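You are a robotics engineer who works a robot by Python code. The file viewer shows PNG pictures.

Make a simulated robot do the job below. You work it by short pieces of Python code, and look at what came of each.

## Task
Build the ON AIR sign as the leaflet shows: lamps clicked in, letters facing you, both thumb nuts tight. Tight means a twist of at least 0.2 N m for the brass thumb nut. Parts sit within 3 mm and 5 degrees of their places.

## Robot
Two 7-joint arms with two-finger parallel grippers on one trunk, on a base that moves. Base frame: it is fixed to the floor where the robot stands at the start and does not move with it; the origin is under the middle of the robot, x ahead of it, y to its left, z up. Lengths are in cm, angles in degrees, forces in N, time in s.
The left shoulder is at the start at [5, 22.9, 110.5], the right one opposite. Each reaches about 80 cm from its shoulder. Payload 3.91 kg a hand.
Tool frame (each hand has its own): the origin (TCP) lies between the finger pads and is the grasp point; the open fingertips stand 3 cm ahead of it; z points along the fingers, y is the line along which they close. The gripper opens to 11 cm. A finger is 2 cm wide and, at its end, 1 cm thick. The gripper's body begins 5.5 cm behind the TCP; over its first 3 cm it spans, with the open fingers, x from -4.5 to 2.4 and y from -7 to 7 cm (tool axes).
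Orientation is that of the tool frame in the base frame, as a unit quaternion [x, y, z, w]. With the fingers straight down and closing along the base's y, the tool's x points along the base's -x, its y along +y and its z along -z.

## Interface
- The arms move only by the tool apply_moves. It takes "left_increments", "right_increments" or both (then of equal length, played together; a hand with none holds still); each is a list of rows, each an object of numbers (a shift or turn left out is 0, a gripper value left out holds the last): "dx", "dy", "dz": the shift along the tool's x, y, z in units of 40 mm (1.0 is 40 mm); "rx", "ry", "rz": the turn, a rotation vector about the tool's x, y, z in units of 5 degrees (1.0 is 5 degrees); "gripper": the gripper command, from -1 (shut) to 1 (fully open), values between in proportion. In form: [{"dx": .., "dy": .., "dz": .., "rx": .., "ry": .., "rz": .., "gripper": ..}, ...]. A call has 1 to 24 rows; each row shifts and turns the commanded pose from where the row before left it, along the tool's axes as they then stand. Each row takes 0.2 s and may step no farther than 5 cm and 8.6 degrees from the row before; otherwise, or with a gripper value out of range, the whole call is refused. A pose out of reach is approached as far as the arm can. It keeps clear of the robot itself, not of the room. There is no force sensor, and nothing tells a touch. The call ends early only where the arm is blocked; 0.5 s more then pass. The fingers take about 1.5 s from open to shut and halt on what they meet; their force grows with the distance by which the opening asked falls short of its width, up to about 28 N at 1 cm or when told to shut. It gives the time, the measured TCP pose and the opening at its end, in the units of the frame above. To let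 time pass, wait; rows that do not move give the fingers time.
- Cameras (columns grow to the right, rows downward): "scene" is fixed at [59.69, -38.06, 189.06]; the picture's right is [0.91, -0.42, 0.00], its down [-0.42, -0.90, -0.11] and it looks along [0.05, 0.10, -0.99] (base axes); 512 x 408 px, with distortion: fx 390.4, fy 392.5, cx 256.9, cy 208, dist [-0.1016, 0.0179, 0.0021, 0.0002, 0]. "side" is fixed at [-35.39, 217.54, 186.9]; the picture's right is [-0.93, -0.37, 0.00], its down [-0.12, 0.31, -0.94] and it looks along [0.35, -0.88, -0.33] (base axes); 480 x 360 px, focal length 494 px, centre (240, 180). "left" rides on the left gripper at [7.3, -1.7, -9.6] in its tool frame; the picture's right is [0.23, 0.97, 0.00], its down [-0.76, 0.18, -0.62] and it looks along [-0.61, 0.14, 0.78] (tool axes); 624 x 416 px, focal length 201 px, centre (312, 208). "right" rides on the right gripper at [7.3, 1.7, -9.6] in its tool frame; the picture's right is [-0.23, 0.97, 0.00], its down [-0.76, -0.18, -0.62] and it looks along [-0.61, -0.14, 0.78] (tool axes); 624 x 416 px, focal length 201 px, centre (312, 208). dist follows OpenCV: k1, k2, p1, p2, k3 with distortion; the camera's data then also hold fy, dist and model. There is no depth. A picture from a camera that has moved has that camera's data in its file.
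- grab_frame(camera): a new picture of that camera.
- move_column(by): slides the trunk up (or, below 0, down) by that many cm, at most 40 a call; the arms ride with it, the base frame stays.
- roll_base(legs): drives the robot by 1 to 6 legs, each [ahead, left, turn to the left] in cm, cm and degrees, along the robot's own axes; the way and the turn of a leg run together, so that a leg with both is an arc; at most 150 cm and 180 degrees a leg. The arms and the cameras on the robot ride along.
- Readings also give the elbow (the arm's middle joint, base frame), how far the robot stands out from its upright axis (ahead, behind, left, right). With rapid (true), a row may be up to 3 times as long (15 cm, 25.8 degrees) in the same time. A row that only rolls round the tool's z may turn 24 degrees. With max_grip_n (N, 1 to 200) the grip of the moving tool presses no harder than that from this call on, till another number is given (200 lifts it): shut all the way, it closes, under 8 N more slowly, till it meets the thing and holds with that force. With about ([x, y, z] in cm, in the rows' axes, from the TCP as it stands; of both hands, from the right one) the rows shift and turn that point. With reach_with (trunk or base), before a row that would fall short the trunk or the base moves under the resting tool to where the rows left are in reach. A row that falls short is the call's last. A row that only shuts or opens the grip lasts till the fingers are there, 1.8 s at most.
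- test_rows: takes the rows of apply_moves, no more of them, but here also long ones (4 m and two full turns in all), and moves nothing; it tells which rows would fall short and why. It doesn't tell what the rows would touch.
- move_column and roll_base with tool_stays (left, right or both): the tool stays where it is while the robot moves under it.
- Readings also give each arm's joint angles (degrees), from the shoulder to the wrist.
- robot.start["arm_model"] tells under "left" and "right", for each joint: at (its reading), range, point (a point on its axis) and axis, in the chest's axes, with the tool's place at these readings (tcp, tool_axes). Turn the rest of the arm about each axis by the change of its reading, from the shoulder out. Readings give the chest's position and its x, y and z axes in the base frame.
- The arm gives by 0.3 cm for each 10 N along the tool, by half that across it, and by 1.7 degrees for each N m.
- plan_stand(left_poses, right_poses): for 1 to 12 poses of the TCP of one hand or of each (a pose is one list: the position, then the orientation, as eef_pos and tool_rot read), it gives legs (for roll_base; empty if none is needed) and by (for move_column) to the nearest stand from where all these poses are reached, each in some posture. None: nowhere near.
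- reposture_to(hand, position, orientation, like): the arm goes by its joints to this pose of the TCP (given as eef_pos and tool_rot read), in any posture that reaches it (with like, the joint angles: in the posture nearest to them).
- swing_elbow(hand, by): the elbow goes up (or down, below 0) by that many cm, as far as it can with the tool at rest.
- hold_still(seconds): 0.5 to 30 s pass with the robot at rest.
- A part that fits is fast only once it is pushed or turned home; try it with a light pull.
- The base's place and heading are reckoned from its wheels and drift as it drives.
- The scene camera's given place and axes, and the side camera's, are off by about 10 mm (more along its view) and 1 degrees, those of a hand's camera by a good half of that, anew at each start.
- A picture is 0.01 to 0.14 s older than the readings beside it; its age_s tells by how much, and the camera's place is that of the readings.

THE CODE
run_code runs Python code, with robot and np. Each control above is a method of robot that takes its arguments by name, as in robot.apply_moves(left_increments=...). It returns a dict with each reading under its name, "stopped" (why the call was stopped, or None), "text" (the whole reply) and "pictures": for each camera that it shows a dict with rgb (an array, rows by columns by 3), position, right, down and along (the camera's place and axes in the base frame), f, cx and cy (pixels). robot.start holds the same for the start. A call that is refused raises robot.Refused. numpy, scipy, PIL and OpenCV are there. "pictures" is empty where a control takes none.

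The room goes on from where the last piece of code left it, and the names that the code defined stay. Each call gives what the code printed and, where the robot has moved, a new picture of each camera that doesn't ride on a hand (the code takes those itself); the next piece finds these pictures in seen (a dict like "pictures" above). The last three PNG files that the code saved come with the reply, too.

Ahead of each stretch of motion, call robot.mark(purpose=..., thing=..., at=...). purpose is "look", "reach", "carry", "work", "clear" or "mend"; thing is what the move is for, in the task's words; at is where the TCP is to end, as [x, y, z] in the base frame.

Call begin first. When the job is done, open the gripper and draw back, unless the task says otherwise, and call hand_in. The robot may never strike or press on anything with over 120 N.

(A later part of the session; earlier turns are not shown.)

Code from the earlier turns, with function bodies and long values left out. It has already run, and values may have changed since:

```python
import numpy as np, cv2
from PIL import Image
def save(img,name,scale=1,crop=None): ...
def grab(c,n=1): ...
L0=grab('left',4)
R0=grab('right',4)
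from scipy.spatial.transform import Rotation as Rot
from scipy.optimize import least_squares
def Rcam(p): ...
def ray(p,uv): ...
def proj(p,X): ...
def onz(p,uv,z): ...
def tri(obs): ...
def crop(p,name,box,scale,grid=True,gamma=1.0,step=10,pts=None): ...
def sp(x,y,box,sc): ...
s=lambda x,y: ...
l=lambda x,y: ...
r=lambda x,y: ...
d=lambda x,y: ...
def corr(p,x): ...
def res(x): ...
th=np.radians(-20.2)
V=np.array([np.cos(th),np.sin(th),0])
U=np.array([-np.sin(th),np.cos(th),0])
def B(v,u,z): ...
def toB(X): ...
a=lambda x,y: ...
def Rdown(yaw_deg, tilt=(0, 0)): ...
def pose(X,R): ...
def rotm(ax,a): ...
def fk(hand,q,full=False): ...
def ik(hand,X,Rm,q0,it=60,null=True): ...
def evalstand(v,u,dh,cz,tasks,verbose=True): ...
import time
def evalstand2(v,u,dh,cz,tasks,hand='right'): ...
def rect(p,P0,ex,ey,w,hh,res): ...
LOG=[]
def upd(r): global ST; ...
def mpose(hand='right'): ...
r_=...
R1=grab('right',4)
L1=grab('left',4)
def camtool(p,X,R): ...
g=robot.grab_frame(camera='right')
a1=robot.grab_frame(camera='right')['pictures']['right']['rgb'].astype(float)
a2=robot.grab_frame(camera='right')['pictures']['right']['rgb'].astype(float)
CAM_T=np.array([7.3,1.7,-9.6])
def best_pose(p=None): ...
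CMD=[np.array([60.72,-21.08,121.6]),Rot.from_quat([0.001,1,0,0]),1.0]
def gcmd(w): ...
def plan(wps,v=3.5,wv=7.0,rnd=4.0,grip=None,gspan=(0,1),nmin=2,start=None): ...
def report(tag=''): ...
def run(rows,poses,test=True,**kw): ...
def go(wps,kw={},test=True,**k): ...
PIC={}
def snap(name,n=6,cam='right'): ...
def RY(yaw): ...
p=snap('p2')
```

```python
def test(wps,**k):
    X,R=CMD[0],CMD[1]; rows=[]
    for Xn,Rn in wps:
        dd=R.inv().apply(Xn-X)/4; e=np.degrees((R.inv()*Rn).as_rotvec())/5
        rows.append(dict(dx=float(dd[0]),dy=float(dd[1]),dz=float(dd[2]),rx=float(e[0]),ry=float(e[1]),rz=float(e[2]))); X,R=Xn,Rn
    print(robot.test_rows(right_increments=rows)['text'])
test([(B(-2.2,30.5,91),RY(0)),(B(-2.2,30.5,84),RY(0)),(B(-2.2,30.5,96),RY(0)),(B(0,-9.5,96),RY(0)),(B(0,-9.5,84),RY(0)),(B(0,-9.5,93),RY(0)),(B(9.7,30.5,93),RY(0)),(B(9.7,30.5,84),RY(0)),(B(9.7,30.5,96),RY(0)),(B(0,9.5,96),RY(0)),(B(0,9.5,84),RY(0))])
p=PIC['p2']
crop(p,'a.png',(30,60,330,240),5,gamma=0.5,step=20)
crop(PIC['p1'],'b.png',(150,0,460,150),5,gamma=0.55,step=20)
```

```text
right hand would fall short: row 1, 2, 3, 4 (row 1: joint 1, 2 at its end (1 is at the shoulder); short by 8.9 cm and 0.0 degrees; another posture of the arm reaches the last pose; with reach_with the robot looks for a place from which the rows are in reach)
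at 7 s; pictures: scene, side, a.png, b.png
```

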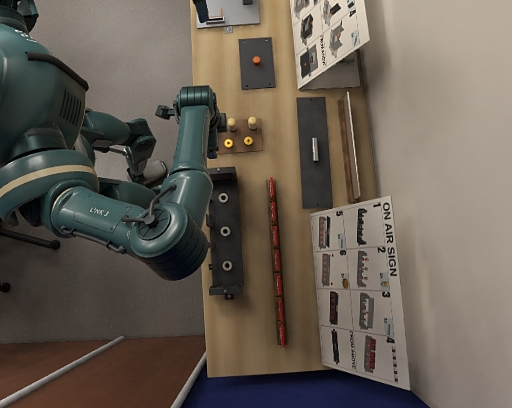

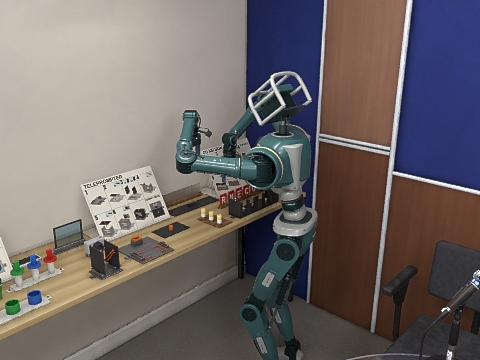

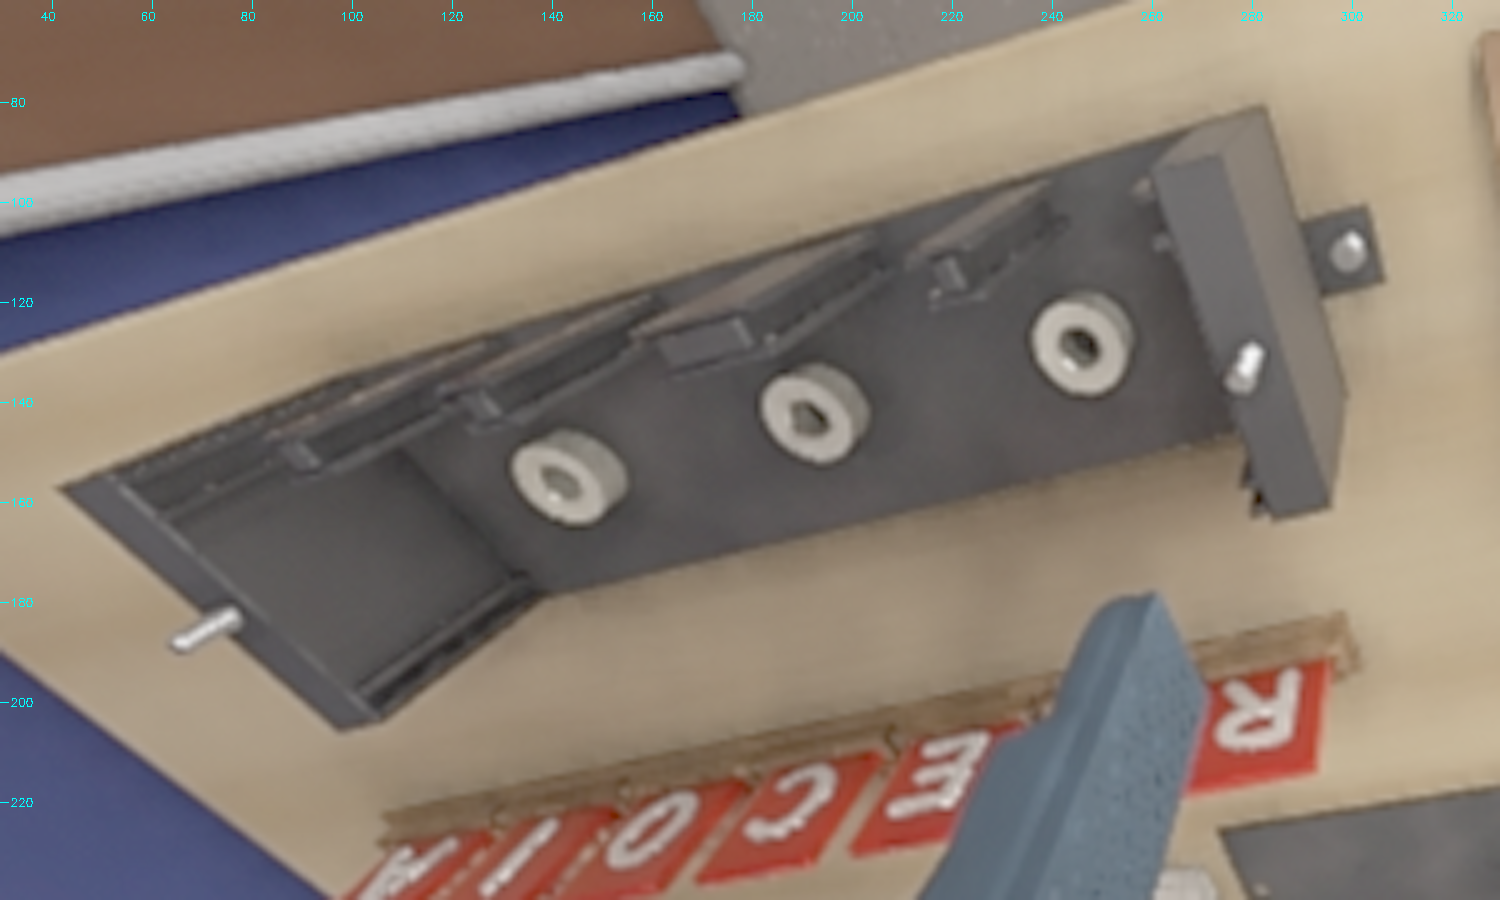

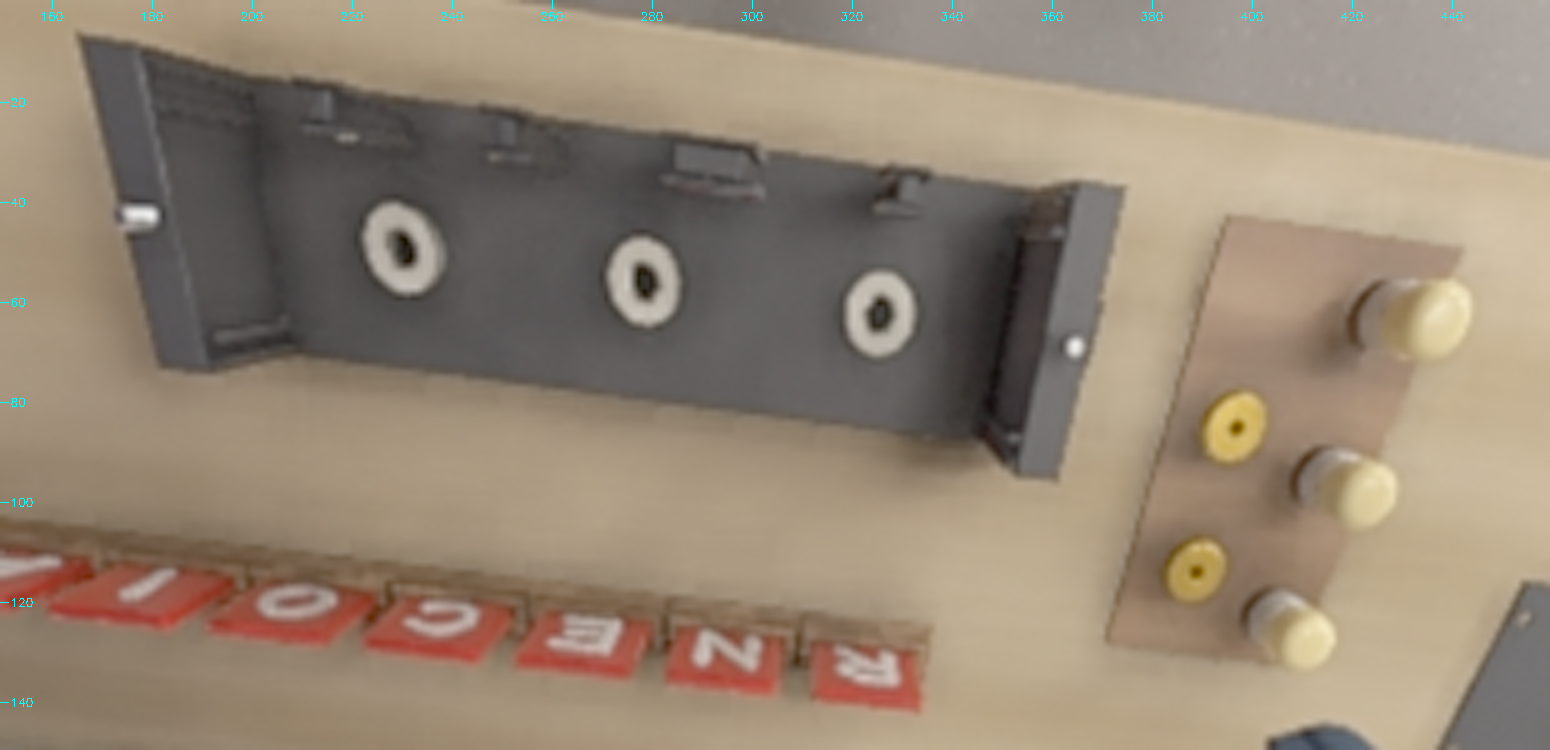

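```python
def chest(): return np.array(ST['chest position']),np.array(ST['chest axes']).T
def ikw(X,R,q0,**k):
    C,A=chest(); return ik('right',A.T@(X-C),A.T@R.as_matrix(),q0,**k)
def fkw(q):
    C,A=chest(); x,Rm,pts,_=fk('right',q,True); return C+A@x,A@Rm,C+pts@A.T
Xe=B(-2.2,29.5,98)
for q0 in ([72,40,-100,110,-110,80,-80],[100,40,-90,110,-90,80,-80]):
    qe,e,mg=ikw(Xe,RY(0),q0); print(qe,e,mg.min())
qs=np.array(ST['right_joint angles'])
for t in np.linspace(0,1,9):
    x,Rm,pts=fkw(qs+(qe-qs)*t); print(round(t,2),np.round(toB(x)),'z axis',np.round(Rm[:,2],2),'elbow',np.round(toB(pts[3])))
```

```text
[  90.804   32.715 -101.304  116.117  -94.224   79.958  -76.128] 3.106923256408072e-14 27.882998511105043
[  90.805   32.714 -101.306  116.117  -94.223   79.957  -76.128] 4.556554643949246e-14 27.88299871834981
0.0 [ -0.  21. 103.] z axis [-0.  0. -1.] elbow [ -2.  -5. 137.]
0.12 [  6.  11. 106.] z axis [ 0.1  -0.05 -0.99] elbow [ -8. -13. 138.]
0.25 [  7.   4. 106.] z axis [ 0.13  0.01 -0.99] elbow [-13. -19. 135.]
0.38 [  6.   2. 103.] z axis [ 0.14  0.15 -0.98] elbow [-16. -23. 128.]
0.5 [ 5.  6. 99.] z axis [ 0.11  0.31 -0.94] elbow [-15. -23. 121.]
0.62 [ 3. 13. 97.] z axis [ 0.03  0.43 -0.9 ] elbow [-11. -20. 115.]
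0.75 [ 1. 21. 97.] z axis [-0.06  0.43 -0.9 ] elbow [ -5. -14. 113.]
0.88 [-2. 27. 98.] z axis [-0.1   0.28 -0.96] elbow [  0.  -7. 116.]
1.0 [-2. 30. 98.] z axis [ 0.  0. -1.] elbow [  3.   0. 122.]
at 7 s; pictures: none, as the robot has not moved
```

```python
r_=upd(robot.reposture_to(hand='right',position=[float(v) for v in Xe],orientation=[float(v) for v in RY(0).as_quat()],like=[float(v) for v in qe]))
CMD[0],CMD[1]=Xe.copy(),RY(0)
report(); print(r_['text'])
p=snap('p3'); crop(p,'a.png',(0,0,624,416),2,gamma=0.7,step=50)
test([(B(-2.2,30.5,91),RY(0)),(B(-2.2,30.5,84),RY(0)),(B(-2.2,30.5,96),RY(0)),(B(0,-9.5,96),RY(0)),(B(0,-9.5,84),RY(0)),(B(0,-9.5,93),RY(0)),(B(9.7,30.5,93),RY(0)),(B(9.7,30.5,84),RY(0)),(B(9.7,30.5,96),RY(0)),(B(0,9.5,96),RY(0)),(B(0,9.5,84),RY(0))])
```

```text
t 12.0 stop None | at [-2.19 29.57 98.04] meas-cmd [0.01 0.07 0.04] rot [ 0.11  0.02 -0.08] w 7.52 | q [91.0, 32.6, -101.4, 116.0, -94.0, 79.8, -76.1] elbow [  3.   0. 122.] chest z 122.23
clock: 12.0
left_eef_pos: [68.78, 17.89, 119.03]
left_tool_rot: [0.002, 1.0, 0.0, 0.0]
left_width: 11.01
left_joint angles: [93.8, 22.1, -65.9, 92.0, -85.1, 115.3, -108.3]
left_elbow: [58.18, 43.12, 125.26]
right_eef_pos: [61.43, 1.36, 98.04]
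right_tool_rot: [0.176, 0.984, 0.001, 0.0]
right_width: 7.52
right_joint angles: [91.0, 32.6, -101.4, 116.0, -94.0, 79.8, -76.1]
right_elbow: [56.22, -28.03, 122.46]
trunk travel left (down, up): [-44.5, 5.8]
robot x, y, heading: [23.79, 9.97, -0.3]
stands out: [49.2, 29.5, 39.7, 44.2]
chest position: [24.01, 10.2, 122.23]
chest axes: [[1.0, -0.0006, 0.0001], [0.0006, 1.0, 0.0], [-0.0001, 0.0, 1.0]]
every row is in reach
at 12 s; pictures: scene, side, a.png
```

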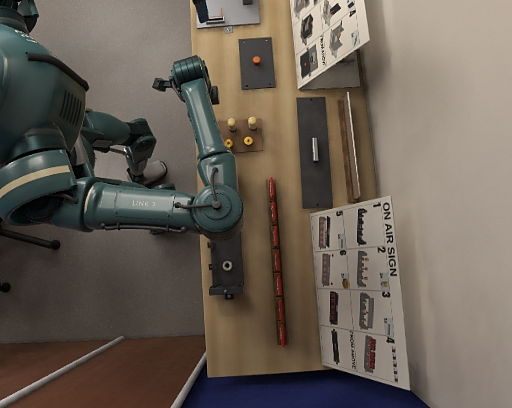

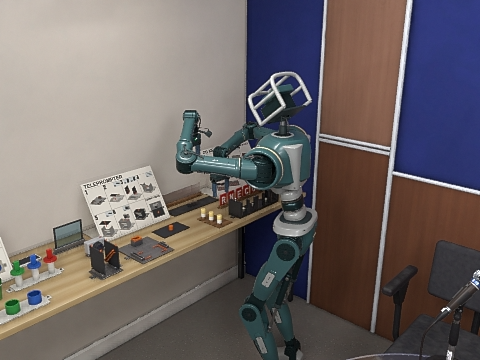

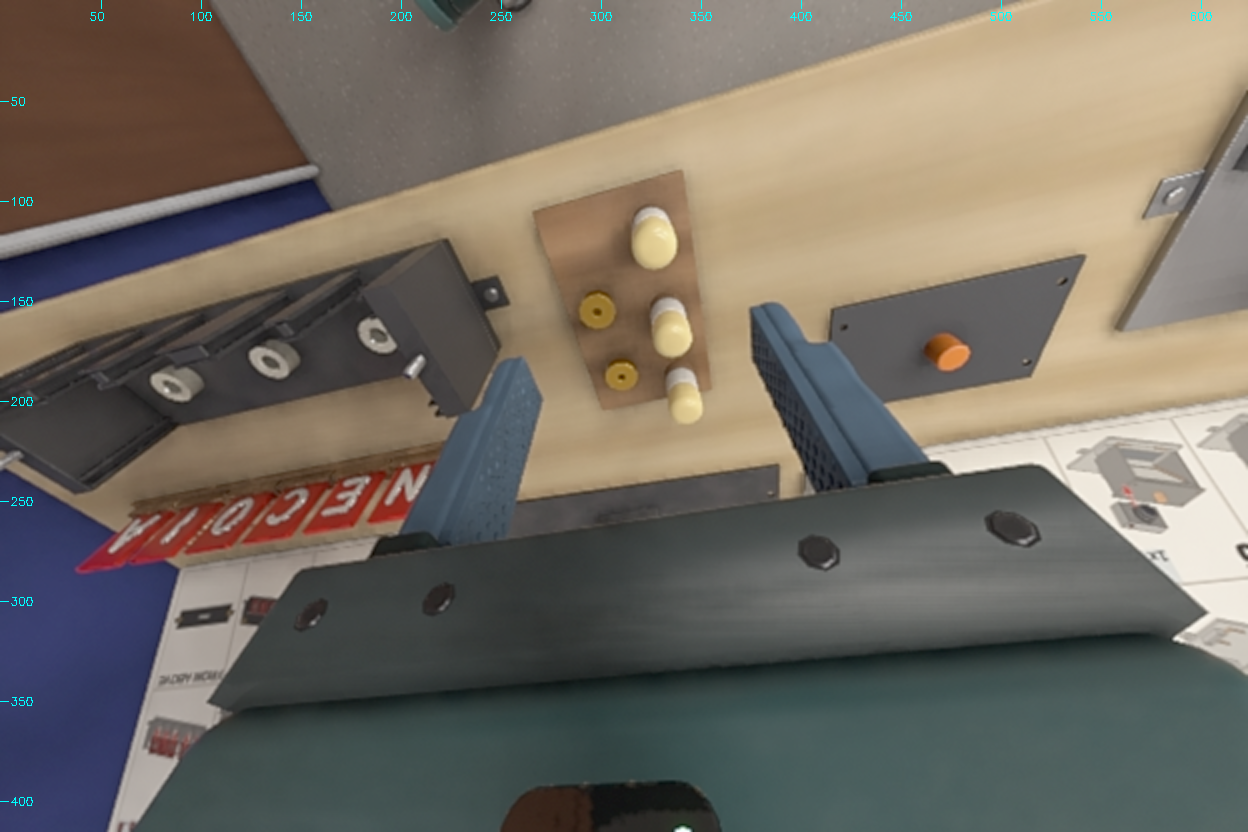

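```python
RN=np.array([[-0.227,0.9739,0.0],[-0.7617,-0.1776,-0.623],[-0.6068,-0.1414,0.7822]]).T
u_,_,vt=np.linalg.svd(RN); RN=u_@vt   # camera axes in tool frame (columns)
def fused(p):
    st=p['st']; X=np.array(st['right_eef_pos']); R=Rot.from_quat(st['right_tool_rot'])
    u_,_,vt=np.linalg.svd(Rcam(p).T); R2=Rot.from_matrix(u_@vt@RN.T)
    Rm=Rot.from_rotvec(0.6*(R2*R.inv()).as_rotvec())*R
    X2=np.array(p['position'])-Rm.apply(CAM_T)
    return (X+X2)/2,Rm,X2-X,np.degrees((R2*R.inv()).as_rotvec())
for k,p in PIC.items():
    f=fused(p); print(k,toB(f[0]),toB(p['cmd'][0]),f[2],f[3],np.degrees((f[1]*p['cmd'][1].inv()).as_rotvec()))
    p['stand']=0
c1=lambda x,y: sp(x,y,(150,0),5); c2=lambda x,y: sp(x,y,(30,60),5); f2=lambda x,y: sp(x,y,(0,0),2)
CL={'p1':{'sock1':c1(880,314),'sock2':c1(645,281),'sock3':c1(402,249),'nut1':c1(1237,427),'nut2':c1(1197,571),'trayc1':c1(1229,215),'trayc2':c1(1108,641),'trayc3':c1(1463,248),'wallRf':c1(78,33),'wallRb':c1(160,367),'wallLf':c1(1126,186),'wallLb':c1(1058,480),'tl1':f2(910,233),'tl2':f2(1038,247),'tl3':f2(984,323),'tl4':f2(870,312)},
'p2':{'sock1':c2(1079,347),'sock2':c2(807,417),'sock3':c2(560,483),'nut1':f2(702,236),'nut2':f2(714,306),'trayc1':f2(653,134),'trayc2':f2(687,345),'trayc3':f2(800,92),'wallRf':c2(58,489),'wallRb':c2(340,732),'wallLf':c2(1222,155),'wallLb':c2(1332,509),'tl1':f2(919,239),'tl2':f2(1167,183),'tl3':f2(1101,311),'tl4':f2(898,350)},
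'p3':{'sock2':f2(269,361),'sock3':f2(171,385),'nut1':f2(597,312),'nut2':f2(622,377),'trayc1':f2(533,212),'trayc2':f2(604,409),'trayc3':f2(682,170),'wallLb':f2(452,417),'tl1':f2(832,309),'tl2':f2(1086,255),'tl3':f2(1031,376)}}
def campose(p,mount,dp=np.zeros(6)):
    if 'fz' not in p: p['fz']=fused(p)[:2]
    X,R=p['fz']; R=Rot.from_rotvec(np.radians(dp[3:])).as_matrix()@R.as_matrix(); X=X+dp[:3]
    Rc_=R@RN@Rot.from_rotvec(np.radians(mount[3:6])).as_matrix()
    return dict(position=X+R@(CAM_T+mount[:3]),right=Rc_[:,0],down=Rc_[:,1],along=Rc_[:,2],f=200.6,cx=311.5,cy=207.5,rgb=p['rgb'])
names=sorted({k for v in CL.values() for k in v}); pn=list(CL)
X0=np.array([tri([(campose(PIC[q],np.zeros(6)),CL[q][k]) for q in pn if k in CL[q]])[0] for k in names])
def res(x):
    o=list(x[:3]/0.5)+list(x[3:6]/0.6); X=x[24:].reshape(-1,3)
    for i,q in enumerate(pn):
        dp=x[6+6*i:12+6*i]; o+=list(dp[:3]/0.06)+list(dp[3:]/0.08); c=campose(PIC[q],x[:6],dp)
        for k,uv in CL[q].items(): o+=list((proj(c,X[names.index(k)])-uv)/0.4)
    for grp in (['sock1','sock2','sock3'],['nut1','nut2'],['tl1','tl2','tl3','tl4'],['trayc1','trayc2','trayc3'],['wallLf','wallLb','wallRf','wallRb']):
        z=np.array([X[names.index(k),2] for k in grp]); o+=list((z-z.mean())/0.02)
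    return np.array(o)
s2=least_squares(res,np.r_[np.zeros(24),X0.ravel()]); print(s2.cost,s2.x[:24].reshape(4,6))
cov=np.linalg.inv(s2.jac.T@s2.jac); print('sd',np.sqrt(np.diag(cov))[:6])
for k,X in zip(names,s2.x[24:].reshape(-1,3)): print(k,toB(X))
```

```text
p1 [  4.866   8.228 121.587] [  4.89   8.26 121.6 ] [ 0.271 -0.165 -0.046] [ 0.009 -0.049 -0.015] [ 0.005 -0.03  -0.009]
p2 [ -0.225  20.86  103.05 ] [ -0.  21. 103.] [-0.021 -0.219 -0.08 ] [ 0.012  0.057 -0.05 ] [0.12  0.014 0.247]
p3 [-2.112 29.47  98.011] [-2.2 29.5 98. ] [ 0.084 -0.235 -0.057] [-0.057  0.059 -0.041] [ 0.079  0.015 -0.106]
79.80790176686634 [[-1.054 -0.185 -0.008 -0.052 -1.045 -0.579]
 [ 0.016  0.042 -0.003  0.065 -0.046 -0.022]
 [-0.033 -0.059  0.106  0.021 -0.02  -0.01 ]
 [ 0.017  0.017 -0.103 -0.082  0.101  0.028]]
sd [0.391 0.376 0.5   0.278 0.288 0.304]
nut1 [ 2.845 25.679 80.219]
nut2 [ 8.665 26.086 80.217]
sock1 [ 0.582  9.643 81.45 ]
sock2 [ 0.659  0.229 81.447]
sock3 [ 0.785 -9.324 81.453]
tl1 [ 7.543 42.864 78.124]
tl2 [ 7.284 59.56  78.127]
tl3 [17.517 59.663 78.127]
tl4 [17.911 43.044 78.127]
trayc1 [-4.123 23.186 78.541]
trayc2 [12.748 23.401 78.54 ]
trayc3 [-4.211 33.051 78.539]
wallLb [ 4.4   16.818 88.144]
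wallLf [-3.976 16.977 88.12 ]
wallRb [  4.957 -16.128  88.124]
wallRf [ -3.634 -16.237  88.127]
at 12 s; pictures: none, as the robot has not moved
```

```python
x=s2.x; X=x[24:].reshape(-1,3)
for i,q in enumerate(pn):
    c=campose(PIC[q],x[:6],x[6+6*i:12+6*i]); print(q,{k:np.round(proj(c,X[names.index(k)])-uv,1).tolist() for k,uv in CL[q].items()})
crop(PIC['p3'],'a.png',(190,80,490,280),5,gamma=0.6,step=20)
crop(PIC['p1'],'b.png',(150,130,570,290),3.6,gamma=0.5,step=20)
```

```text
p1 {'sock1': [-0.1, -0.3], 'sock2': [-0.1, -0.1], 'sock3': [-0.4, -0.1], 'nut1': [-0.4, 0.3], 'nut2': [-0.1, 0.3], 'trayc1': [-0.2, -0.1], 'trayc2': [-0.2, 0.3], 'trayc3': [-0.0, 0.0], 'wallRf': [0.2, 0.5], 'wallRb': [0.4, 0.1], 'wallLf': [1.2, -0.0], 'wallLb': [-0.1, -1.1], 'tl1': [-0.0, -0.2], 'tl2': [0.3, 0.4], 'tl3': [-0.0, 0.2], 'tl4': [-0.4, 0.0]}
p2 {'sock1': [0.2, 0.2], 'sock2': [0.7, -0.1], 'sock3': [0.5, -0.3], 'nut1': [0.6, 0.0], 'nut2': [0.7, 0.0], 'trayc1': [0.3, 0.4], 'trayc2': [0.5, -0.2], 'trayc3': [0.3, 0.1], 'wallRf': [-0.4, -0.3], 'wallRb': [-0.4, 0.2], 'wallLf': [-0.7, 0.4], 'wallLb': [-2.3, 0.2], 'tl1': [0.5, 0.1], 'tl2': [-0.1, -0.2], 'tl3': [-0.3, -0.3], 'tl4': [0.2, -0.1]}
p3 {'sock2': [-0.5, 0.2], 'sock3': [-0.1, 0.2], 'nut1': [-0.5, -0.3], 'nut2': [-0.7, -0.2], 'trayc1': [-0.1, -0.4], 'trayc2': [-0.4, -0.0], 'trayc3': [-0.3, -0.1], 'wallLb': [2.5, -0.0], 'tl1': [-0.4, 0.1], 'tl2': [-0.1, -0.0], 'tl3': [0.2, 0.2]}
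at 12 s; pictures: a.png, b.png
```

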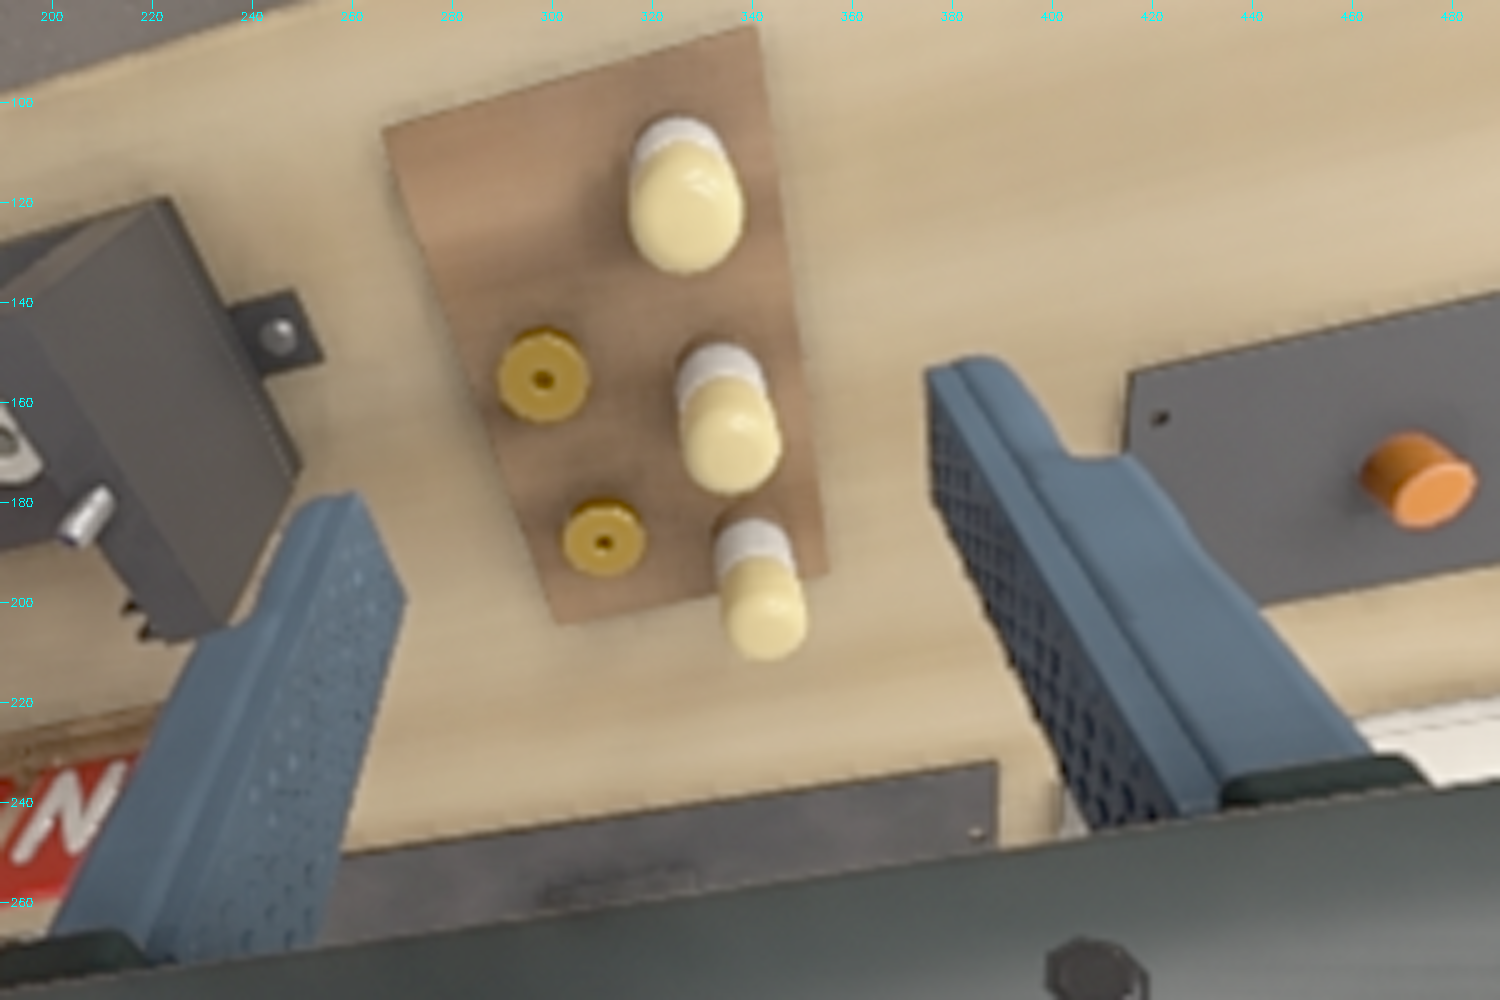

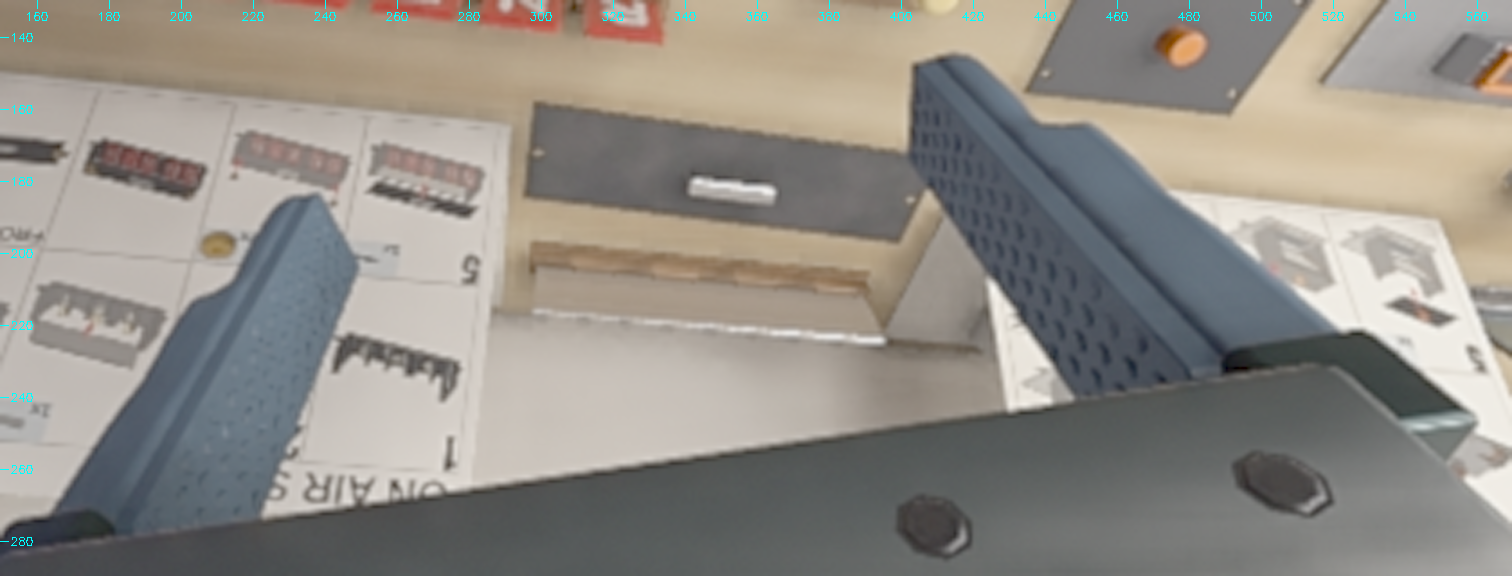

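```python
CL['p3']['wallLb']=sp(230,628,(190,80),5); del CL['p3']['wallLb']
g3=lambda x,y: sp(x,y,(190,80),5); g1=lambda x,y: sp(x,y,(150,130),3.6)
FING=[(7.52,1,-1,g3(355,491)),(7.52,-1,-1,g3(407,598)),(7.52,1,1,g3(924,371)),(7.52,-1,1,g3(932,503)),
      (11.0,1,-1,g1(318,194)),(11.0,-1,-1,g1(358,264)),(11.0,1,1,g1(913,63)),(11.0,-1,1,g1(910,157))]
def toolcam(mount,rgb=None):
    Rc_=RN@Rot.from_rotvec(np.radians(mount[3:6])).as_matrix()
    return dict(position=CAM_T+mount[:3],right=Rc_[:,0],down=Rc_[:,1],along=Rc_[:,2],f=200.6,cx=311.5,cy=207.5,rgb=rgb)
def fing_res(mount,fa,fz,fo):
    c=toolcam(mount); o=[(fa-1)/0.1,(fz-3)/0.05,fo/0.05]
    for w,sx,sy,uv in FING: o+=list((proj(c,[sx*fa,sy*(w/2+fo),fz])-uv)/0.5)
    return o
def res2(x): return np.r_[res(x[:-3]),fing_res(x[:6],*x[-3:])]
s3=least_squares(res2,np.r_[s2.x,1,3,0]); print(s3.cost,s3.x[:24].reshape(4,6),s3.x[-3:])
cov=np.linalg.inv(s3.jac.T@s3.jac); print('sd',np.sqrt(np.diag(cov))[:6])
print(np.array(fing_res(s3.x[:6],*s3.x[-3:]))[3:].reshape(-1,2)*0.5)
for k,X in zip(names,s3.x[24:-3].reshape(-1,3)): print(k,toB(X))
MOUNT=s3.x[:6].copy()
```

```text
18.29997660254633 [[-0.392 -0.418  0.661 -0.194 -0.584  0.   ]
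 [-0.001 -0.009 -0.003  0.007  0.027 -0.007]
 [ 0.002  0.03   0.023 -0.007 -0.018 -0.039]
 [-0.001 -0.021 -0.02  -0.009 -0.005  0.048]] [0.935 2.993 0.037]
sd [0.078 0.046 0.112 0.209 0.185 0.116]
[[ 0.477  0.104]
 [-0.159  0.189]
 [ 0.071 -0.124]
 [-0.351 -1.218]
 [-0.197 -0.598]
 [ 0.04   0.691]
 [ 0.238  0.385]
 [-0.18   0.602]]
nut1 [ 2.318 25.793 79.743]
nut2 [ 8.136 26.181 79.74 ]
sock1 [ 0.089  9.755 80.402]
sock2 [ 0.11   0.263 80.403]
sock3 [ 0.197 -9.232 80.402]
tl1 [ 7.042 42.898 77.931]
tl2 [ 6.917 59.712 77.934]
tl3 [17.198 59.844 77.935]
tl4 [17.408 43.094 77.933]
trayc1 [-4.633 23.358 78.103]
trayc2 [12.189 23.51  78.102]
trayc3 [-4.685 33.182 78.103]
wallLb [ 4.222 17.089 86.632]
wallLf [-4.482 17.047 86.631]
wallRb [  4.451 -16.498  86.631]
wallRf [ -4.255 -16.555  86.632]
at 12 s; pictures: none, as the robot has not moved
```

```python
from scipy.spatial import ConvexHull
from scipy.ndimage import map_coordinates, gaussian_filter1d, spline_filter
PR={}   # name: [value, prior mean, prior sd]
def par(n,v,sd): PR[n]=[float(v),float(v),float(sd)]
def vals(): return {k:v[0] for k,v in PR.items()}
for i in range(6): PR['m%d'%i]=[MOUNT[i],0,0.5 if i<3 else 0.6]
par('fa',0.95,0.1);par('fz',3,0.05);par('fo',0,0.05)
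def newstand(s,ov=0,ou=0,dt=0,dz=0):
    par(f'S{s}v',ov,2);par(f'S{s}u',ou,2);par(f'S{s}t',dt,2);par(f'S{s}z',dz,0.001 if s==0 else 0.05)
newstand(0,0.0,0.27,0.39)
def standT(P_,s):
    t=th+np.radians(P_[f'S{s}t']); A=np.array([[np.cos(t),-np.sin(t),0],[np.sin(t),np.cos(t),0],[0,0,1]])
    return B(P_[f'S{s}v'],P_[f'S{s}u'],P_[f'S{s}z']),A
def addpic(name,stand=0,sp_=0.07,sr=0.08):
    p=PIC[name]; p['stand']=stand
    for i in range(6): par(f'{name}_{i}',0,sp_ if i<3 else sr)
    p['fz']=fused(p)[:2]; p['Rf']=p['fz'][1].as_matrix()
    p['sp']=[spline_filter(p['rgb'][...,c].astype(np.float32),3) for c in range(3)]
    p['mask']=gmask(p['st']['right_width'])
def rv2m(r):
    a_=np.linalg.norm(r)
    return np.eye(3) if a_<1e-12 else rotm(r/a_,a_)
def toolS(P_,p):
    """tool pose in the sign frame"""
    n=p['name']; dp=np.array([P_[f'{n}_{i}'] for i in range(6)])
    X=p['fz'][0]+dp[:3]; R=rv2m(np.radians(dp[3:]))@p['Rf']; o,A=standT(P_,p['stand'])
    return A.T@(X-o),A.T@R
def camS(P_,p):
    X,R=toolS(P_,p); m=np.array([P_['m%d'%i] for i in range(6)])
    Rc_=R@RN@rv2m(np.radians(m[3:]))
    return dict(position=X+R@(CAM_T+m[:3]),right=Rc_[:,0],down=Rc_[:,1],along=Rc_[:,2],f=200.6,cx=311.5,cy=207.5,rgb=p['rgb'],X=X,R=R)
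def mountv(P_=None):
    P_=P_ or vals(); return np.array([P_['m%d'%i] for i in range(6)])
def box(v0,v1,u0,u1,z0,z1): return np.array([[a_,b_,c_] for a_ in (v0,v1) for b_ in (u0,u1) for c_ in (z0,z1)],float)
def rbox(v,u,ang,hv,hu,z0,z1):
    b_=box(-hv,hv,-hu,hu,z0,z1)@rotm([0,0,1],np.radians(ang)).T; return b_+[v,u,0]
AN=np.linspace(0,2*np.pi,48,endpoint=False); CS=np.stack([np.cos(AN),np.sin(AN),0*AN],1)
def rev(v,u,prof): return np.concatenate([CS*r_+[v,u,z] for r_,z in prof])
def gmask(w):
    c=toolcam(mountv()); m=np.zeros((416,624),np.uint8)
    for sy in (-1,1):
        for b_ in (box(-1.1,1.1,sy*(w/2-0.05),sy*(w/2+1.1),-5.5,3.05),box(-1.1,1.2,sy*(w/2),sy*(w/2+2.0),-5.5,0.3),box(-1.1,1.5,sy*(w/2),sy*(w/2+2.6),-5.5,-4.0)):
            cv2.fillConvexPoly(m,cv2.convexHull(np.round(proj(c,b_)).astype(np.int32)),1)
    cv2.fillPoly(m,[np.array([[60,416],[103,350],[148,284],[520,230],[606,305],[624,340],[624,416]],np.int32)],1)
    return cv2.dilate(m,np.ones((5,5),np.uint8))
BODY={}  # name: dict(fn, fit, occ, frame)
def body(n,fn,fit=True,occ=True,tool=False,thr=12,w=1.0,keep=None): BODY[n]=dict(fn=fn,fit=fit,occ=occ,tool=tool,thr=thr,w=w,keep=keep)
def cloud(n,P_,c):
    X=BODY[n]['fn'](P_)
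    return X@c['R'].T+c['X'] if BODY[n]['tool'] else X
def samples(p,names,P_,step=2.5):
    c=camS(P_,p); C=c['position']; out=[]
    cl={n:cloud(n,P_,c) for n in names}; eq={}
    for n in names:
        if BODY[n]['occ']:
            try: eq[n]=np.unique(np.round(ConvexHull(cl[n]).equations,5),axis=0)
            except Exception: pass
    for n in names:
        if not BODY[n]['fit']: continue
        X=cl[n]
        if (((X-C)@c['along'])<0.5).any(): continue
        uv=proj(c,X)
        if len(X)==2: hv=np.array([0,1]); segs=[(0,1)]
        else:
            try: hv=ConvexHull(uv).vertices
            except Exception: continue
            segs=list(zip(hv,np.roll(hv,-1)))
        I=[];J=[];T=[];N=[];acc=0
        for i,j in segs:
            dd=uv[j]-uv[i]; L=np.linalg.norm(dd)
            if L>3000: continue
            ts=np.arange((step-acc)%step,L,step); acc=(acc+L)%step
            if len(X)<=12: ts=np.arange(1.5,L-1.4,step)
            for t in ts:
                s_=t/L; zi=(X[i]-C)@c['along']; zj=(X[j]-C)@c['along']
                I.append(i);J.append(j);T.append(s_*zi/(s_*zi+(1-s_)*zj));N.append([dd[1]/L,-dd[0]/L])
        if not I: continue
        I,J,T,N=np.array(I),np.array(J),np.array(T),np.array(N)
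        Pn=X[I]*(1-T[:,None])+X[J]*T[:,None]; q=np.atleast_2d(proj(c,Pn))
        ok=(q[:,0]>4)&(q[:,0]<619)&(q[:,1]>4)&(q[:,1]<411)
        qi=np.clip(np.round(q).astype(int),0,[623,415])
        if not BODY[n].get('nomask'): ok&=p['mask'][qi[:,1],qi[:,0]]==0
        if BODY[n]['keep'] is not None: ok&=BODY[n]['keep'](Pn if not BODY[n]['tool'] else (Pn-c['X'])@c['R'],P_)
        D=Pn-C; Ld=np.linalg.norm(D,axis=1)
        for m_,E in eq.items():
            if m_==n or m_ in BODY[n].get('ign',()): continue
            num=-(E[:,:3]@C+E[:,3]-0.06); den=D@E[:,:3].T
            with np.errstate(divide='ignore',invalid='ignore'): tt=num[None]/den
            t0=np.where(den<0,tt,-np.inf).max(1); t1=np.where(den>0,tt,np.inf).min(1)
            ok&=~((t0<t1)&(t0<1-0.35/Ld)&(t1>0))
        if ok.any(): out.append((n,I[ok],J[ok],T[ok],N[ok],q[ok]))
    return out
def measure(p,smp,rng):
    out=[]; ds=np.arange(-rng-1,rng+1.01,0.25)
    for n,I,J,T,N,q in smp:
        Tn=np.stack([-N[:,1],N[:,0]],1); prof=0
        for o_ in (-0.8,0,0.8):
            g_=q[:,None,:]+ds[None,:,None]*N[:,None,:]+o_*Tn[:,None,:]
            prof=prof+np.stack([map_coordinates(p['sp'][c],[g_[...,1],g_[...,0]],order=3,prefilter=False,mode='nearest') for c in range(3)],-1)/3
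        G=np.sqrt((gaussian_filter1d(prof,1.5,axis=1,order=1,mode='nearest')**2).mean(-1))*4
        pk=(G[:,1:-1]>=G[:,:-2])&(G[:,1:-1]>G[:,2:])&(np.abs(ds[1:-1])<=rng)[None]
        sc=np.where(pk,G[:,1:-1]*np.exp(-0.5*(ds[1:-1]/(rng*0.9))**2),0); k=sc.argmax(1)+1; ar=np.arange(len(k))
        g0,g1_,g2=G[ar,k-1],G[ar,k],G[ar,k+1]
        off=ds[k]+0.25*0.5*(g0-g2)/np.minimum(g0-2*g1_+g2,-1e-6)
        ok=(sc.max(1)>0)&(g1_>BODY[n]['thr'])
        if ok.any(): out.append((n,I[ok],J[ok],T[ok],N[ok],(q+off[:,None]*N)[ok]))
    return out
def edge_res(P_,p,ms):
    c=camS(P_,p); o=[]
    for n,I,J,T,N,q in ms:
        X=cloud(n,P_,c); Pn=X[I]*(1-T[:,None])+X[J]*T[:,None]
        o.append(((np.atleast_2d(proj(c,Pn))-q)*N).sum(1)*BODY[n]['w'])
    return np.concatenate(o) if o else np.zeros(0)
def fit(pics,free,rngs=(3,2,1.5),sig=0.6,fing=False,verbose=True):
    """pics: {picture name: body names}"""
    free=list(dict.fromkeys(free)); own={q:[f'{q}_{i}' for i in range(6)] for q in pics}
    allown={k for v in own.values() for k in v}
    def extra(P_):
        o=[(P_[k]-PR[k][1])/PR[k][2] for k in free]
        if fing: o+=fing_res(mountv(P_),P_['fa'],P_['fz'],P_['fo'])[3:]
        for f_ in EXTRA: o+=list(f_(P_))
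        return np.array(o)
    for rng in rngs:
        P_=vals(); MS={q:measure(PIC[q],samples(PIC[q],pics[q],P_),rng) for q in pics}
        for it in range(3):
            P_=vals(); r0={q:edge_res(P_,PIC[q],MS[q]) for q in pics}; e0=extra(P_)
            Jq={q:np.zeros((len(r0[q]),len(free))) for q in pics}; Je=np.zeros((len(e0),len(free)))
            for j,k in enumerate(free):
                P2=dict(P_); P2[k]+=1e-4
                for q in pics:
                    if k in allown and k not in own[q]: continue
                    Jq[q][:,j]=(edge_res(P2,PIC[q],MS[q])-r0[q])/1e-4
                Je[:,j]=(extra(P2)-e0)/1e-4
            Hs=Je.T@Je; g_=Je.T@e0
            for q in pics:
                w_=1/(1+(r0[q]/(0.3*rng))**2)/sig**2; Hs+=Jq[q].T@(Jq[q]*w_[:,None]); g_+=Jq[q].T@(w_*r0[q])
            dx=-np.linalg.solve(Hs,g_)
            for k,d_ in zip(free,dx): PR[k][0]+=d_
    sd=np.sqrt(np.diag(np.linalg.inv(Hs))); P_=vals()
    for q in pics: PIC[q]['ms']=MS[q]; PIC[q]['bodies']=pics[q]
    if verbose:
        for q in pics:
            r_=edge_res(P_,PIC[q],MS[q]); print(q,len(r_),'mad %.2f'%(np.median(np.abs(r_)) if len(r_) else 0),'dp',np.round([P_[k] for k in own[q]],2))
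        print('; '.join('%s %.3f±%.3f'%(k,P_[k],s_) for k,s_ in zip(free,sd) if k not in allown))
    return dict(zip(free,sd))
EXTRA=[]
def own(*qs): return [f'{q}_{i}' for q in qs for i in range(6)]
def overlay(q,name,box_,scale,names=None,gamma=0.6,step=20):
    p=PIC[q]; P_=vals(); a_=crop(p,name,box_,scale,gamma=gamma,step=step); x0,y0=max(box_[0],0),max(box_[1],0)
    for n,I,J,T,N,uv in samples(p,names or p['bodies'],P_,step=1.5):
        for x_,y_ in uv: cv2.circle(a_,(int(round((x_-x0+0.5)*scale-0.5)),int(round((y_-y0+0.5)*scale-0.5))),1,(0,255,0),-1)
    Image.fromarray(a_).save(name)
# model
for n,v_,sd in [('zt',77.6,.3),('zb',78.6,.5),('zw',86.63,.3),('hw',4.35,.2),('Lo',16.8,.2),('Li',15.1,.4),('sv',0.1,.3),('ss',9.5,.1),('rs',1.35,.2),('ri',0.55,.2),('zs',80.4,.3),('tv',0,.3),('tu',15.9,.3),('rt',0.25,.1),('zst',88.3,.4),
    ('trv',3.8,.3),('tru',28,.3),('tra',-0.6,1),('trhv',8.42,.2),('trhu',4.9,.2),('trz',78.0,.3),('rn',1.3,.2),('zn',79.75,.3),('zn0',78.9,.5),('rh',0.25,.1),('n1v',2.5,.3),('n1u',25.5,.3),('n2v',8.3,.3),('n2u',25.85,.3),
    ('rl',1.1,.2),('zl0',79.5,.7),('zl1',83.9,.5),('rc',0.6,.3),('l1v',-2.1,.4),('l1u',30.5,.4),('l2v',3.9,.4),('l2u',30.5,.4),('l3v',9.8,.4),('l3u',30.5,.4),
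    ('qv',12.45,.4),('qu',51.05,.4),('qa',0.2,1),('qhv',5.15,.2),('qhu',8.4,.2),('qz',77.9,.2),('dv',27.3,.5),('du',21.8,.5),('da',-2,1),('dhv',4.35,.2),('dhu',16.8,.2),('dz',77.9,.2)]: par(n,v_,sd)
body('plate',lambda P:box(-P['hw'],P['hw'],-P['Lo'],P['Lo'],P['zt'],P['zb']),thr=15)
body('wallL',lambda P:box(-P['hw'],P['hw'],P['Li'],P['Lo'],P['zt'],P['zw']),thr=15)
body('wallR',lambda P:box(-P['hw'],P['hw'],-P['Lo'],-P['Li'],P['zt'],P['zw']),thr=15)
for i,k in ((1,1),(2,0),(3,-1)):
    body(f'sock{i}',lambda P,k=k:rev(P['sv'],k*P['ss'],[(P['rs'],P['zb']),(P['rs'],P['zs'])]),keep=lambda X,P:X[:,2]>P['zs']-0.05)
    body(f'hole{i}',lambda P,k=k:rev(P['sv'],k*P['ss'],[(P['ri'],P['zs'])]),occ=False,w=0.6); BODY[f'hole{i}']['ign']=(f'sock{i}',)
for n,k in (('studL',1),('studR',-1)): body(n,lambda P,k=k:rev(P['tv'],k*P['tu'],[(P['rt'],P['zw']),(P['rt'],P['zst'])]),w=0.6)
body('tray',lambda P:rbox(P['trv'],P['tru'],P['tra'],P['trhv'],P['trhu'],P['zt'],P['trz']),thr=8)
body('tlid',lambda P:rbox(P['qv'],P['qu'],P['qa'],P['qhv'],P['qhu'],P['zt'],P['qz']))
body('lid',lambda P:rbox(P['dv'],P['du'],P['da'],P['dhv'],P['dhu'],P['zt'],P['dz']))
def lampprof(P,z0,z1): return [(P['rl'],z0)]+[(P['rl']-P['rc']+P['rc']*np.cos(t),z1-P['rc']+P['rc']*np.sin(t)) for t in np.linspace(0,np.pi/2,6)]
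for i in (1,2,3): body(f'lamp{i}',lambda P,i=i:rev(P[f'l{i}v'],P[f'l{i}u'],lampprof(P,P['zl0'],P['zl1'])),thr=8)
for i in (1,2):
    body(f'nut{i}',lambda P,i=i:rev(P[f'n{i}v'],P[f'n{i}u'],[(P['rn'],P['zn0']),(P['rn'],P['zn'])]),thr=8)
    body(f'nuth{i}',lambda P,i=i:rev(P[f'n{i}v'],P[f'n{i}u'],[(P['rh'],P['zn'])]),occ=False,thr=8,w=0.6); BODY[f'nuth{i}']['ign']=(f'nut{i}',)
for i,(u0,u1) in enumerate([(8.6,10.3),(1.0,4.5),(-5,-3.4),(-10.8,-9.2)]): body(f'post{i}',lambda P,u0=u0,u1=u1:box(-4.35,-2.9,u0,u1,78,85),fit=False)
body('tiles',lambda P:box(13.6,14.4,-32,13.5,78,85.7),fit=False)
SIGN=['plate','wallL','wallR','sock1','sock2','sock3','hole1','hole2','hole3','studL','studR','post0','post1','post2','post3']
TRAY=['tray','tlid','lid','tiles','nut1','nut2','nuth1','nuth2','lamp1','lamp2','lamp3']
for q in ('p1','p2','p3'): addpic(q)
GEO=[k for k in PR if not k.startswith('p') and k not in('S0z',)]
t0=time.time()
fit({q:SIGN+TRAY for q in ('p1','p2','p3')},GEO+own('p1','p2','p3'),fing=True); print(time.time()-t0)
overlay('p2','a.png',(30,30,430,260),4); overlay('p3','b.png',(60,70,420,260),4)
```

```text
p1 579 mad 0.11 dp [-0.   -0.08 -0.06  0.02  0.01  0.05]
p2 710 mad 0.08 dp [ 0.03  0.05  0.04 -0.02  0.03 -0.06]
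p3 716 mad 0.08 dp [-0.03  0.03 -0.01  0.01 -0.04  0.  ]
m0 -0.408±0.052; m1 -0.467±0.033; m2 0.721±0.087; m3 -0.186±0.088; m4 -0.424±0.120; m5 0.061±0.109; fa 0.932±0.015; fz 3.010±0.048; fo 0.020±0.033; S0v 0.062±0.089; S0u 0.303±0.066; S0t 0.458±0.145; zt 77.695±0.086; zb 78.827±0.092; zw 86.552±0.084; hw 4.386±0.011; Lo 16.798±0.039; Li 15.123±0.043; sv 0.191±0.014; ss 9.512±0.026; rs 1.360±0.014; ri 0.607±0.019; zs 80.292±0.086; tv -0.070±0.027; tu 16.004±0.056; rt 0.149±0.021; zst 88.082±0.122; trv 4.046±0.028; tru 28.034±0.057; tra -0.172±0.089; trhv 8.561±0.028; trhu 5.015±0.017; trz 77.997±0.098; rn 1.272±0.018; zn 79.652±0.104; zn0 79.559±0.114; rh 0.273±0.033; n1v 2.519±0.029; n1u 25.581±0.054; n2v 8.346±0.041; n2u 25.894±0.056; rl 1.243±0.010; zl0 79.478±0.099; zl1 83.819±0.191; rc 0.577±0.229; l1v -1.988±0.022; l1u 30.466±0.062; l2v 4.016±0.029; l2u 30.463±0.063; l3v 9.989±0.045; l3u 30.469±0.065; qv 12.526±0.054; qu 51.081±0.115; qa -0.064±0.096; qhv 5.195±0.043; qhu 8.418±0.059; qz 78.044±0.121; dv 27.518±0.070; du 21.815±0.055; da -1.804±0.107; dhv 4.381±0.043; dhu 16.793±0.051; dz 78.040±0.110
8.319307327270508
at 12 s; pictures: a.png, b.png
```

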